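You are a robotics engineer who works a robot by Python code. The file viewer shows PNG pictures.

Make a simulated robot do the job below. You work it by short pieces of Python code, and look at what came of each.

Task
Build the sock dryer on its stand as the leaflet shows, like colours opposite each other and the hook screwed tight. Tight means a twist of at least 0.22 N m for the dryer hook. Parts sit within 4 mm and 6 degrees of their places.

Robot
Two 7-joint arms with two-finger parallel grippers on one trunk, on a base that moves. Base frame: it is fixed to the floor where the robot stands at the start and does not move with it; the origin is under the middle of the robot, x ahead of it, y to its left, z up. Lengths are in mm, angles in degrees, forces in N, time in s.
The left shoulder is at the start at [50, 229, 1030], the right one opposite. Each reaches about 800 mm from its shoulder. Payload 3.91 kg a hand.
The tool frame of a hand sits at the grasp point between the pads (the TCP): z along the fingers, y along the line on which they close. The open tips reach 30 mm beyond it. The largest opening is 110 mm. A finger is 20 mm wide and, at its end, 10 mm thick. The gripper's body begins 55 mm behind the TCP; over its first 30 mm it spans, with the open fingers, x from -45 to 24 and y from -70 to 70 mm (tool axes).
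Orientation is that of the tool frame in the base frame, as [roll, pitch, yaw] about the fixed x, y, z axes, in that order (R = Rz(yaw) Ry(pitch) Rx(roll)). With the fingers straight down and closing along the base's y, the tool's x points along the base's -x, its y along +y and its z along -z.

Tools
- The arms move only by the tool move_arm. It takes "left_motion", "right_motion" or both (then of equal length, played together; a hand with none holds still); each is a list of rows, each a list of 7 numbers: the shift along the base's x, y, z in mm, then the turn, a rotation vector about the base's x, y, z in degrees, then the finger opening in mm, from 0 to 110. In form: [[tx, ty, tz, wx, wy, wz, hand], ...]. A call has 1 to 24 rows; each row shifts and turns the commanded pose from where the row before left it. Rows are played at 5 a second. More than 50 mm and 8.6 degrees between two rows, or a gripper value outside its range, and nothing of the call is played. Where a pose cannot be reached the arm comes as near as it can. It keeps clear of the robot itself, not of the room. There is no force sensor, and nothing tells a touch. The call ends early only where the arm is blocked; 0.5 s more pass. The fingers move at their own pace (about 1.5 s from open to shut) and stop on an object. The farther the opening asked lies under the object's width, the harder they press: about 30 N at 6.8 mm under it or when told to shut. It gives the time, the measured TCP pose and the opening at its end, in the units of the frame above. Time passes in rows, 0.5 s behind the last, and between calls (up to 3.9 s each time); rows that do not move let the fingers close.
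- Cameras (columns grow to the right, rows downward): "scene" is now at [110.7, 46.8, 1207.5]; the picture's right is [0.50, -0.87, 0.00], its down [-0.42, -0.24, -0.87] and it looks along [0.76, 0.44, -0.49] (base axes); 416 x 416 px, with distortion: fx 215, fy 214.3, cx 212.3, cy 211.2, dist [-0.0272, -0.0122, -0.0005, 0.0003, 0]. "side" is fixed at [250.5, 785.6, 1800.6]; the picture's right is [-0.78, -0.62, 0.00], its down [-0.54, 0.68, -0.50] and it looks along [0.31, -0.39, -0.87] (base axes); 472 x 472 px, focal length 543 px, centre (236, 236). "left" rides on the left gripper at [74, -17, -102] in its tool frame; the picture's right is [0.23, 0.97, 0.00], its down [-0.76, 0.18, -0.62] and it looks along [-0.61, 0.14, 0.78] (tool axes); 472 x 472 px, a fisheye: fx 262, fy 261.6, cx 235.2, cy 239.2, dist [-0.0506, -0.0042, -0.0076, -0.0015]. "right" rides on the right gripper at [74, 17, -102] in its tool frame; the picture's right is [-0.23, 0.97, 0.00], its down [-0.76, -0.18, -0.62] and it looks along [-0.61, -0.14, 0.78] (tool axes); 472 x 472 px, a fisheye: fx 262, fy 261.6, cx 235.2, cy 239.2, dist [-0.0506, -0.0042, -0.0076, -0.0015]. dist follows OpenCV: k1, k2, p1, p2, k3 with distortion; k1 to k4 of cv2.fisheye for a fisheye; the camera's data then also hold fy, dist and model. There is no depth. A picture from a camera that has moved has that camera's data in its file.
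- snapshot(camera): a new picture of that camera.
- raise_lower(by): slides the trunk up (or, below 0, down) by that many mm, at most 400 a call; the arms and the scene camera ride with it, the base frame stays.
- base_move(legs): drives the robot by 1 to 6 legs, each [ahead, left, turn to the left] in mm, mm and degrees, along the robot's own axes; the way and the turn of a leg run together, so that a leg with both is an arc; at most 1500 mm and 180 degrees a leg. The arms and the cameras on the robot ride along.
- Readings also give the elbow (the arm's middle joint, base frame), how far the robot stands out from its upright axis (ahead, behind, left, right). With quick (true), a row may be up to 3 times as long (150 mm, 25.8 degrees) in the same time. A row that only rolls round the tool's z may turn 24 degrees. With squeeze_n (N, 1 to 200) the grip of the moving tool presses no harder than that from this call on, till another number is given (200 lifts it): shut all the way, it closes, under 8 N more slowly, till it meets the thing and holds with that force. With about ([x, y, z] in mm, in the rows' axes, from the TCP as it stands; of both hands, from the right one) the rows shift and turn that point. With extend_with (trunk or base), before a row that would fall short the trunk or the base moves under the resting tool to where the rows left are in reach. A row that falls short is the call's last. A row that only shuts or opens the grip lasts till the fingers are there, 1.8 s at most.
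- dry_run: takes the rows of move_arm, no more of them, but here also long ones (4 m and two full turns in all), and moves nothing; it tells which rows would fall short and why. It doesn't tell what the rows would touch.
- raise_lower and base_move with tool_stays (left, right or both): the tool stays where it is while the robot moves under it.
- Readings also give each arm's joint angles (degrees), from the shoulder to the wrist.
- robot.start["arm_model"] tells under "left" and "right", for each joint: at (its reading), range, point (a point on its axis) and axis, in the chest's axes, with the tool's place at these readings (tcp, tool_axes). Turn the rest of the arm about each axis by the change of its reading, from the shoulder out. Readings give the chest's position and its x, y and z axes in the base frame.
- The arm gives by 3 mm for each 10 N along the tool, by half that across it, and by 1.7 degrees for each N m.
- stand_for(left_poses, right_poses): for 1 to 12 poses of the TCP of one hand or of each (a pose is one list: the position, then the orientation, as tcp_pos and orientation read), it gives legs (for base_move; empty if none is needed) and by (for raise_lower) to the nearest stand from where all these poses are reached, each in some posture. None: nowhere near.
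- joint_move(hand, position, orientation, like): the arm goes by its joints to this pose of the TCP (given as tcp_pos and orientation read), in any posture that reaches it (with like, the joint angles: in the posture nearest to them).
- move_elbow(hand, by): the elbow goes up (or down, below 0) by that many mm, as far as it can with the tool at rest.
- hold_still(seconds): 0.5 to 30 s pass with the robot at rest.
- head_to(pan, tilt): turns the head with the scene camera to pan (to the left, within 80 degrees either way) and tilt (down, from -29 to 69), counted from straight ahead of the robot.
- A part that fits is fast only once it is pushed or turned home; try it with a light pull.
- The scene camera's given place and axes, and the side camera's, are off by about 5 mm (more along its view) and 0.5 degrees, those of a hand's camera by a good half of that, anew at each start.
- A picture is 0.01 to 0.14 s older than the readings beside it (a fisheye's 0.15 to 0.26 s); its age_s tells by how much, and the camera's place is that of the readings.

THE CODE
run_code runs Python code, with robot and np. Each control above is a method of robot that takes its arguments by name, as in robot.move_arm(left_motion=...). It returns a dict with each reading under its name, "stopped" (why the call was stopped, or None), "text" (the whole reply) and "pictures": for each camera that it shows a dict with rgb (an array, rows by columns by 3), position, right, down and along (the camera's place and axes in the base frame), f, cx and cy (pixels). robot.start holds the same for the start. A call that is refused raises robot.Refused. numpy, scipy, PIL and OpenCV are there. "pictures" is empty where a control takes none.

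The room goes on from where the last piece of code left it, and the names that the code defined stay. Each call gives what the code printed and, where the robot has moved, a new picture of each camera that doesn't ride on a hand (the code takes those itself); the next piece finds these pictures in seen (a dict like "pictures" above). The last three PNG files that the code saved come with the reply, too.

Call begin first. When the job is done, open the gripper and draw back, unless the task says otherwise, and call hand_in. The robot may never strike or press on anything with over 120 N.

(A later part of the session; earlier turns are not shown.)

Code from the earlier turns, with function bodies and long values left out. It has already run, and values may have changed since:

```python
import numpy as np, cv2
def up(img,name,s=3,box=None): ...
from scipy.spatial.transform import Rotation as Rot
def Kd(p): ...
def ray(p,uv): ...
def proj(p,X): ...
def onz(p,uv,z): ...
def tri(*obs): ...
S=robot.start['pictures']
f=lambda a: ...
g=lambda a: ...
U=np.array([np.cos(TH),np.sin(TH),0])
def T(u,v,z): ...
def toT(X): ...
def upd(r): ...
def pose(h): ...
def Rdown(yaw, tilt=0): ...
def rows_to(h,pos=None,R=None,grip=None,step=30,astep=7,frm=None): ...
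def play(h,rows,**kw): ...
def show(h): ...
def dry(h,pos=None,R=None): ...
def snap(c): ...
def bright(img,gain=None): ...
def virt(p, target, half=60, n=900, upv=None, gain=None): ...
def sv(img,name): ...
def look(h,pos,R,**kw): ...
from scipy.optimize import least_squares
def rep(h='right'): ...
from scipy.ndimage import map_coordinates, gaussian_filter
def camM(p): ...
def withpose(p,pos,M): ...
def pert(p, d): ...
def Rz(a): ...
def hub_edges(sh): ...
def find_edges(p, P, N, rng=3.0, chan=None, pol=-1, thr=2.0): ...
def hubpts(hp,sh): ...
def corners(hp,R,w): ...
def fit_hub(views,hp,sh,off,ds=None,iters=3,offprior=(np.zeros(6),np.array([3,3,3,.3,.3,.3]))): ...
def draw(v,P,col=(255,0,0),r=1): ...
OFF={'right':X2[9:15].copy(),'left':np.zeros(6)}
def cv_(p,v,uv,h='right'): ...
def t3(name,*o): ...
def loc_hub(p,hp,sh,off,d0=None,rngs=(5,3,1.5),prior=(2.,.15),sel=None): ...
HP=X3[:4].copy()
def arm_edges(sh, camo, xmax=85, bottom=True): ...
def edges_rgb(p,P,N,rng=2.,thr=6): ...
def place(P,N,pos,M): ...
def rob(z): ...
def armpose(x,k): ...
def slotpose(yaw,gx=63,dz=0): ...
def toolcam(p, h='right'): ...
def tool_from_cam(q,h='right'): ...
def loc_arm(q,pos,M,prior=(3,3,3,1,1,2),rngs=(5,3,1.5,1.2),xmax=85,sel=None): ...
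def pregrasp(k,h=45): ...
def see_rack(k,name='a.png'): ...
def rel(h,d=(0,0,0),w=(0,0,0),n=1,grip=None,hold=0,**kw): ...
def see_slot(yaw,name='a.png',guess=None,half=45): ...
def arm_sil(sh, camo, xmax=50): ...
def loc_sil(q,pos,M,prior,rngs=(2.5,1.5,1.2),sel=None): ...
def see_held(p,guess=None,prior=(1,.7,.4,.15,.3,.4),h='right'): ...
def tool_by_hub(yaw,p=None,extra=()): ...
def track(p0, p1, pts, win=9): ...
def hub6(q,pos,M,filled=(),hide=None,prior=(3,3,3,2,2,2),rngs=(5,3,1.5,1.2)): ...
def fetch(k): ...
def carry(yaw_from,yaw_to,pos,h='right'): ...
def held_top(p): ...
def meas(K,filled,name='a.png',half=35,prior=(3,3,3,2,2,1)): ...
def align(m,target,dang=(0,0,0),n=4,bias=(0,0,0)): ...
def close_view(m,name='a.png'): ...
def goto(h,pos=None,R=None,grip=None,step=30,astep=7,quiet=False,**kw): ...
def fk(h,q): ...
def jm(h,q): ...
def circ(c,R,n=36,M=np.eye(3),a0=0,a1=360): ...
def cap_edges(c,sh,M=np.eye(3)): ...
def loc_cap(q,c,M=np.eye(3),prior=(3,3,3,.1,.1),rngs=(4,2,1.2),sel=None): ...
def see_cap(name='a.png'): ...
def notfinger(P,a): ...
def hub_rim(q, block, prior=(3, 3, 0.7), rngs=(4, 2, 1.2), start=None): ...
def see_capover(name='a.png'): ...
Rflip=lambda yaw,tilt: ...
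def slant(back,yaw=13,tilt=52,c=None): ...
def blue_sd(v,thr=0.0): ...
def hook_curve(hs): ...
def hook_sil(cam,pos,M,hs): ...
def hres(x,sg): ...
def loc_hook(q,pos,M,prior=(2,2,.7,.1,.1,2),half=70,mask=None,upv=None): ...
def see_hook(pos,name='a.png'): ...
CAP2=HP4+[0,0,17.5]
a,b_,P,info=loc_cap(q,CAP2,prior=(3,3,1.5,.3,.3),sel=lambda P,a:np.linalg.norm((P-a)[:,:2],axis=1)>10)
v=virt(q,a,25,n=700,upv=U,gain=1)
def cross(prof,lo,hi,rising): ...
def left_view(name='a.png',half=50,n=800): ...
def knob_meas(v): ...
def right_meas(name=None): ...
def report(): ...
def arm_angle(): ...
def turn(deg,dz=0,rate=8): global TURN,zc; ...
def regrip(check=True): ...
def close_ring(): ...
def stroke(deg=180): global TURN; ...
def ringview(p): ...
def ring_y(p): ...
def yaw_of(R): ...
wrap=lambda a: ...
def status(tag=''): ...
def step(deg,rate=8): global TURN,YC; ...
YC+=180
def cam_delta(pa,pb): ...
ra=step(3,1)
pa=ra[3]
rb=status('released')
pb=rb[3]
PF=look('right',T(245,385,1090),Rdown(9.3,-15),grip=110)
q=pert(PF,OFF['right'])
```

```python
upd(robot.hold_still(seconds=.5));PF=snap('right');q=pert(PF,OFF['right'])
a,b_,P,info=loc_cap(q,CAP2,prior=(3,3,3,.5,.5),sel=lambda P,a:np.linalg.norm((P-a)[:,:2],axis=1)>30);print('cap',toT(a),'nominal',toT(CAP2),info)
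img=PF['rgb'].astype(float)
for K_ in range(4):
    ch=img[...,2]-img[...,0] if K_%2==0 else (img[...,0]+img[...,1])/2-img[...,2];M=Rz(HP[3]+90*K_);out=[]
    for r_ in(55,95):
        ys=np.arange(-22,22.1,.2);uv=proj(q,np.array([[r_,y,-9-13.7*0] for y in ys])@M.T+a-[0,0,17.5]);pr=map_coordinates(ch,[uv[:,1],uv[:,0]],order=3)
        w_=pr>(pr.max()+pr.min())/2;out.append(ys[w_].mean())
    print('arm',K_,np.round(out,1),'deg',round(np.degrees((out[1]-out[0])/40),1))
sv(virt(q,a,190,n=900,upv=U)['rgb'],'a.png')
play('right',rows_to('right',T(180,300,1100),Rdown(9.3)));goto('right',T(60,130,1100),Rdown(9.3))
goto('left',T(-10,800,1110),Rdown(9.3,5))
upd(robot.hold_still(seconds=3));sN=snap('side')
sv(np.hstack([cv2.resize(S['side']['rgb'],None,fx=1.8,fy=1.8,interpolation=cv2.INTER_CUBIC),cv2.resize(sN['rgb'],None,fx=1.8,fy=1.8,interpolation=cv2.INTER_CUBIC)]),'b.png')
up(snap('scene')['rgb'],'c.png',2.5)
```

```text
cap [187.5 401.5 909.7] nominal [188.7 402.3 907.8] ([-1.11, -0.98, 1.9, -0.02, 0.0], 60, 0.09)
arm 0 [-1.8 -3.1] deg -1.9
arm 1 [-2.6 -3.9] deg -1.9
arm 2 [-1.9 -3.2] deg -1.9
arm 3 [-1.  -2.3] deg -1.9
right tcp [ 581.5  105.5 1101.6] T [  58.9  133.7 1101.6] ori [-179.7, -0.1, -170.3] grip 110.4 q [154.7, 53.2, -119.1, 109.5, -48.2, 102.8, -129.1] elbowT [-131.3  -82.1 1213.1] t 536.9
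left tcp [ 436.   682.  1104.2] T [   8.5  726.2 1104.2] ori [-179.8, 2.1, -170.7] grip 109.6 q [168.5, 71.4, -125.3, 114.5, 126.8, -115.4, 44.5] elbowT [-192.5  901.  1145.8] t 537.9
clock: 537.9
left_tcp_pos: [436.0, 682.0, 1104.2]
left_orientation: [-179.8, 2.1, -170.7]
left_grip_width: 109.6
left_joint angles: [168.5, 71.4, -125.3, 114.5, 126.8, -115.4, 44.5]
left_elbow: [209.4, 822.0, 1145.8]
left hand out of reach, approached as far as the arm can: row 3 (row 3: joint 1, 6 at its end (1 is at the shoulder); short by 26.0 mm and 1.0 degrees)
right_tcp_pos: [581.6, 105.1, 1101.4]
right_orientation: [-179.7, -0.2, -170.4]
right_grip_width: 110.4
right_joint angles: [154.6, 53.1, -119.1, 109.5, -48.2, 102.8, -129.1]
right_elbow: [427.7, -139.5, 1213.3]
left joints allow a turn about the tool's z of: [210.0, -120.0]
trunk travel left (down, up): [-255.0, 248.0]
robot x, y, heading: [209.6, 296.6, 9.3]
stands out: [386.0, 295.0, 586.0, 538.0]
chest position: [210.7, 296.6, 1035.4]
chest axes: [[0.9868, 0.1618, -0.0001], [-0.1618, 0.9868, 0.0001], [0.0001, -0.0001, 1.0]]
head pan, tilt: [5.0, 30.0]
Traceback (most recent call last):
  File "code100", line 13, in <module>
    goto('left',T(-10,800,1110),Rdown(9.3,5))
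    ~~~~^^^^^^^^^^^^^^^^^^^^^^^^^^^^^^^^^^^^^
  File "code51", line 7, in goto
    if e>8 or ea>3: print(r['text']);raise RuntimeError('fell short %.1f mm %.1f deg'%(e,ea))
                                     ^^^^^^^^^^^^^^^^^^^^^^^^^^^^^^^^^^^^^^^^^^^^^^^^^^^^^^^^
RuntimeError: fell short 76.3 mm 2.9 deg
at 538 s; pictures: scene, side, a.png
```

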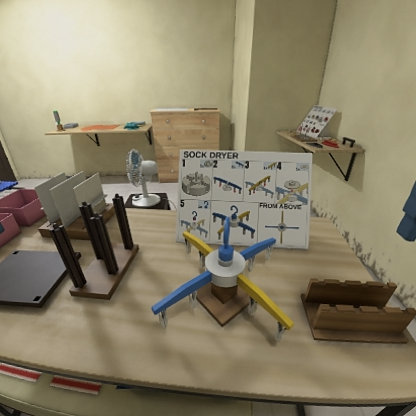

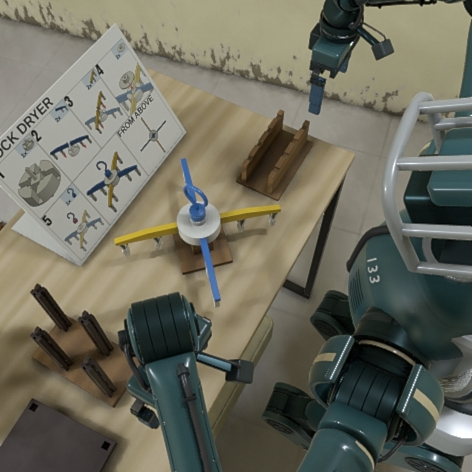

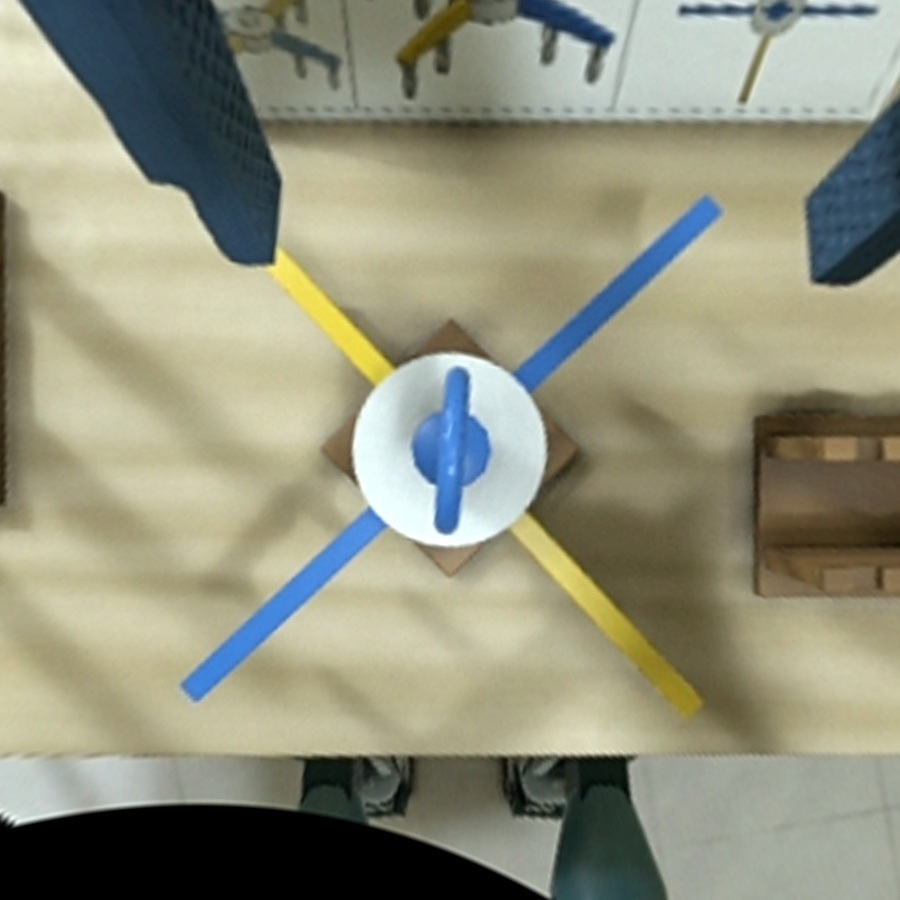

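```python
upd(robot.hold_still(seconds=3));sN=snap('side')
sv(np.hstack([cv2.resize(S['side']['rgb'],None,fx=1.8,fy=1.8,interpolation=cv2.INTER_CUBIC),cv2.resize(sN['rgb'],None,fx=1.8,fy=1.8,interpolation=cv2.INTER_CUBIC)]),'b.png')
up(snap('scene')['rgb'],'c.png',2.5);show('left');show('right')
```

```text
left tcp [ 435.9  681.8 1104.2] T [   8.3  726.  1104.2] ori [-179.9, 2.1, -170.7] grip 109.6 q [168.4, 71.3, -125.2, 114.5, 126.8, -115.4, 44.6] elbowT [-192.5  901.  1145.8] t 540.9
right tcp [ 581.4  105.2 1101.5] T [  58.7  133.5 1101.5] ori [-179.7, -0.2, -170.4] grip 110.4 q [154.6, 53.1, -119.1, 109.5, -48.2, 102.8, -129.1] elbowT [-132.5  -83.2 1213.3] t 540.9
at 541 s; pictures: scene, side, b.png, c.png
```

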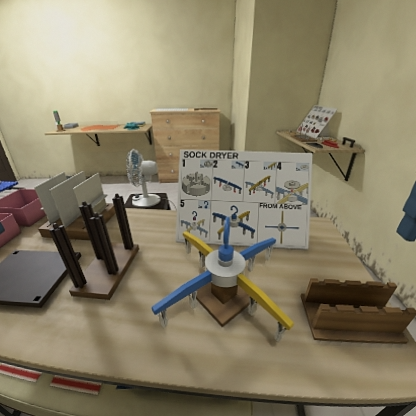

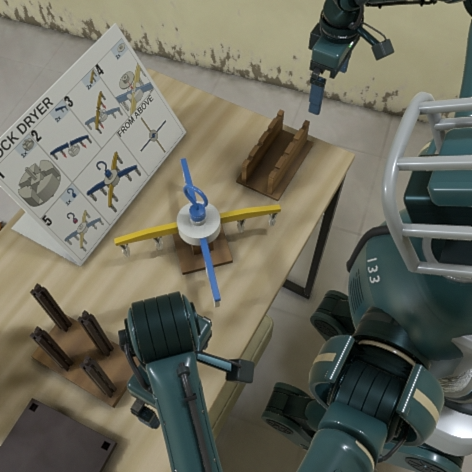

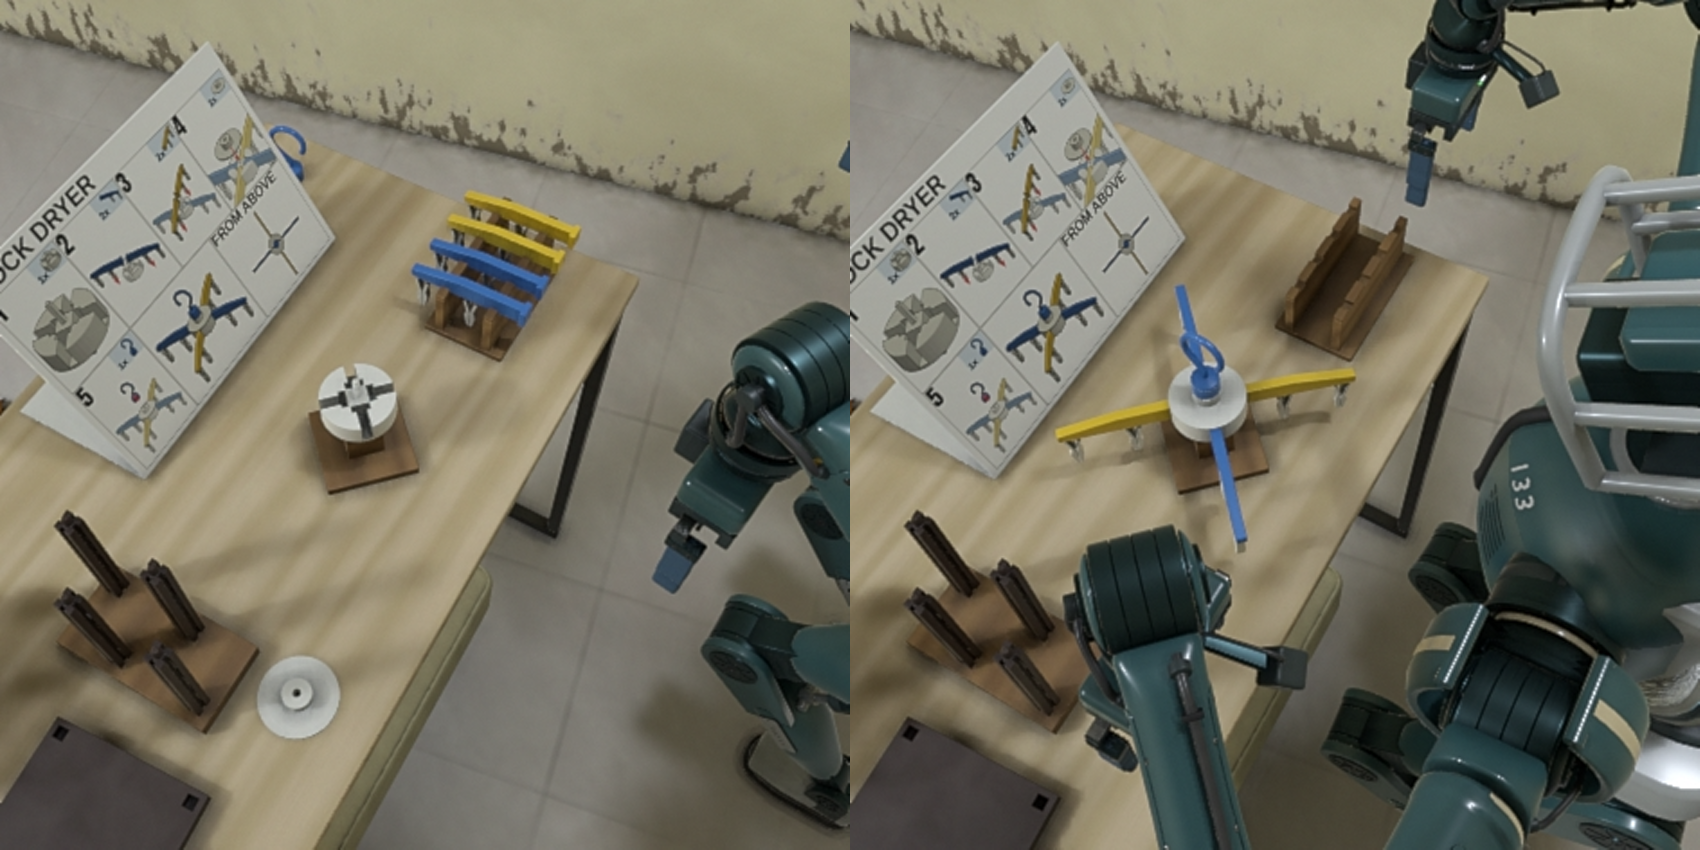

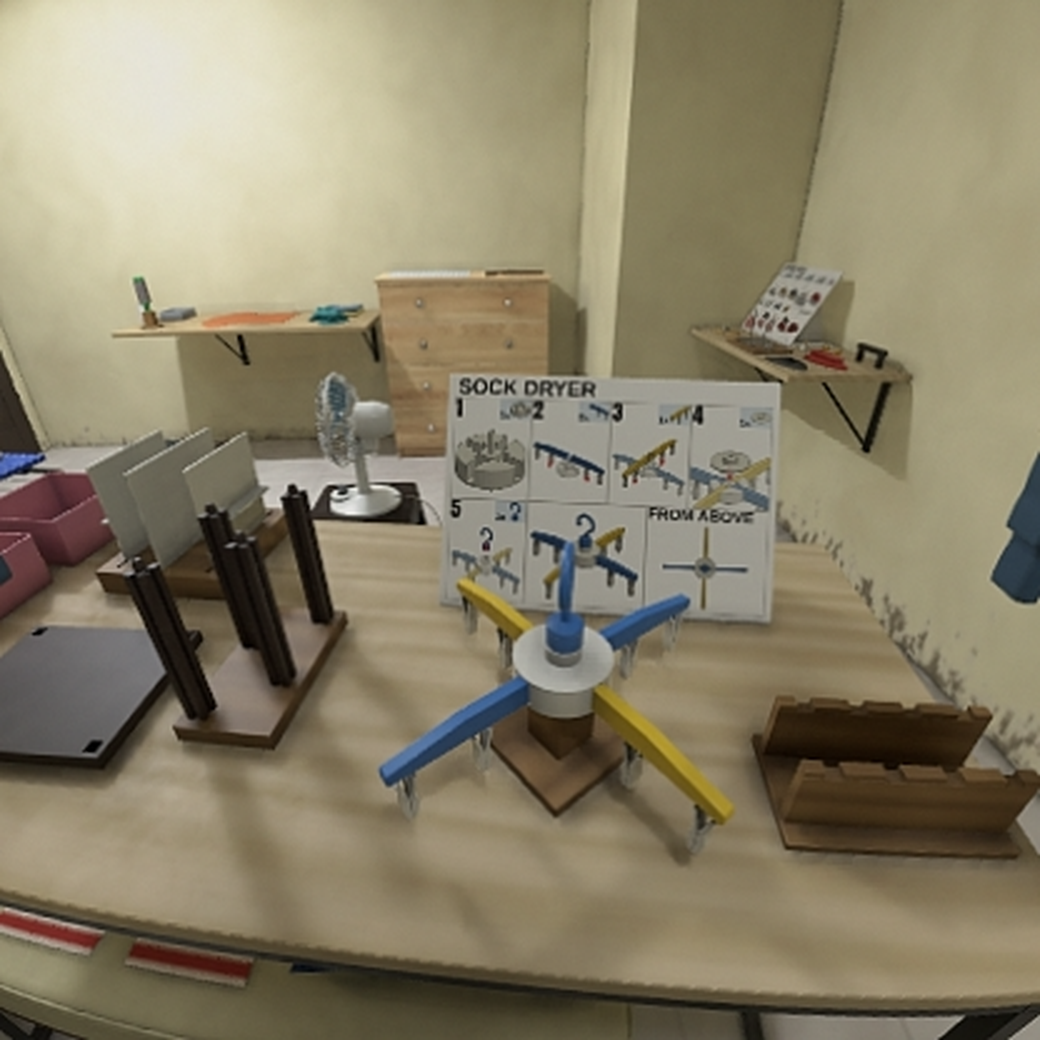

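Request:
hand_in()

```text
Handed in.
```

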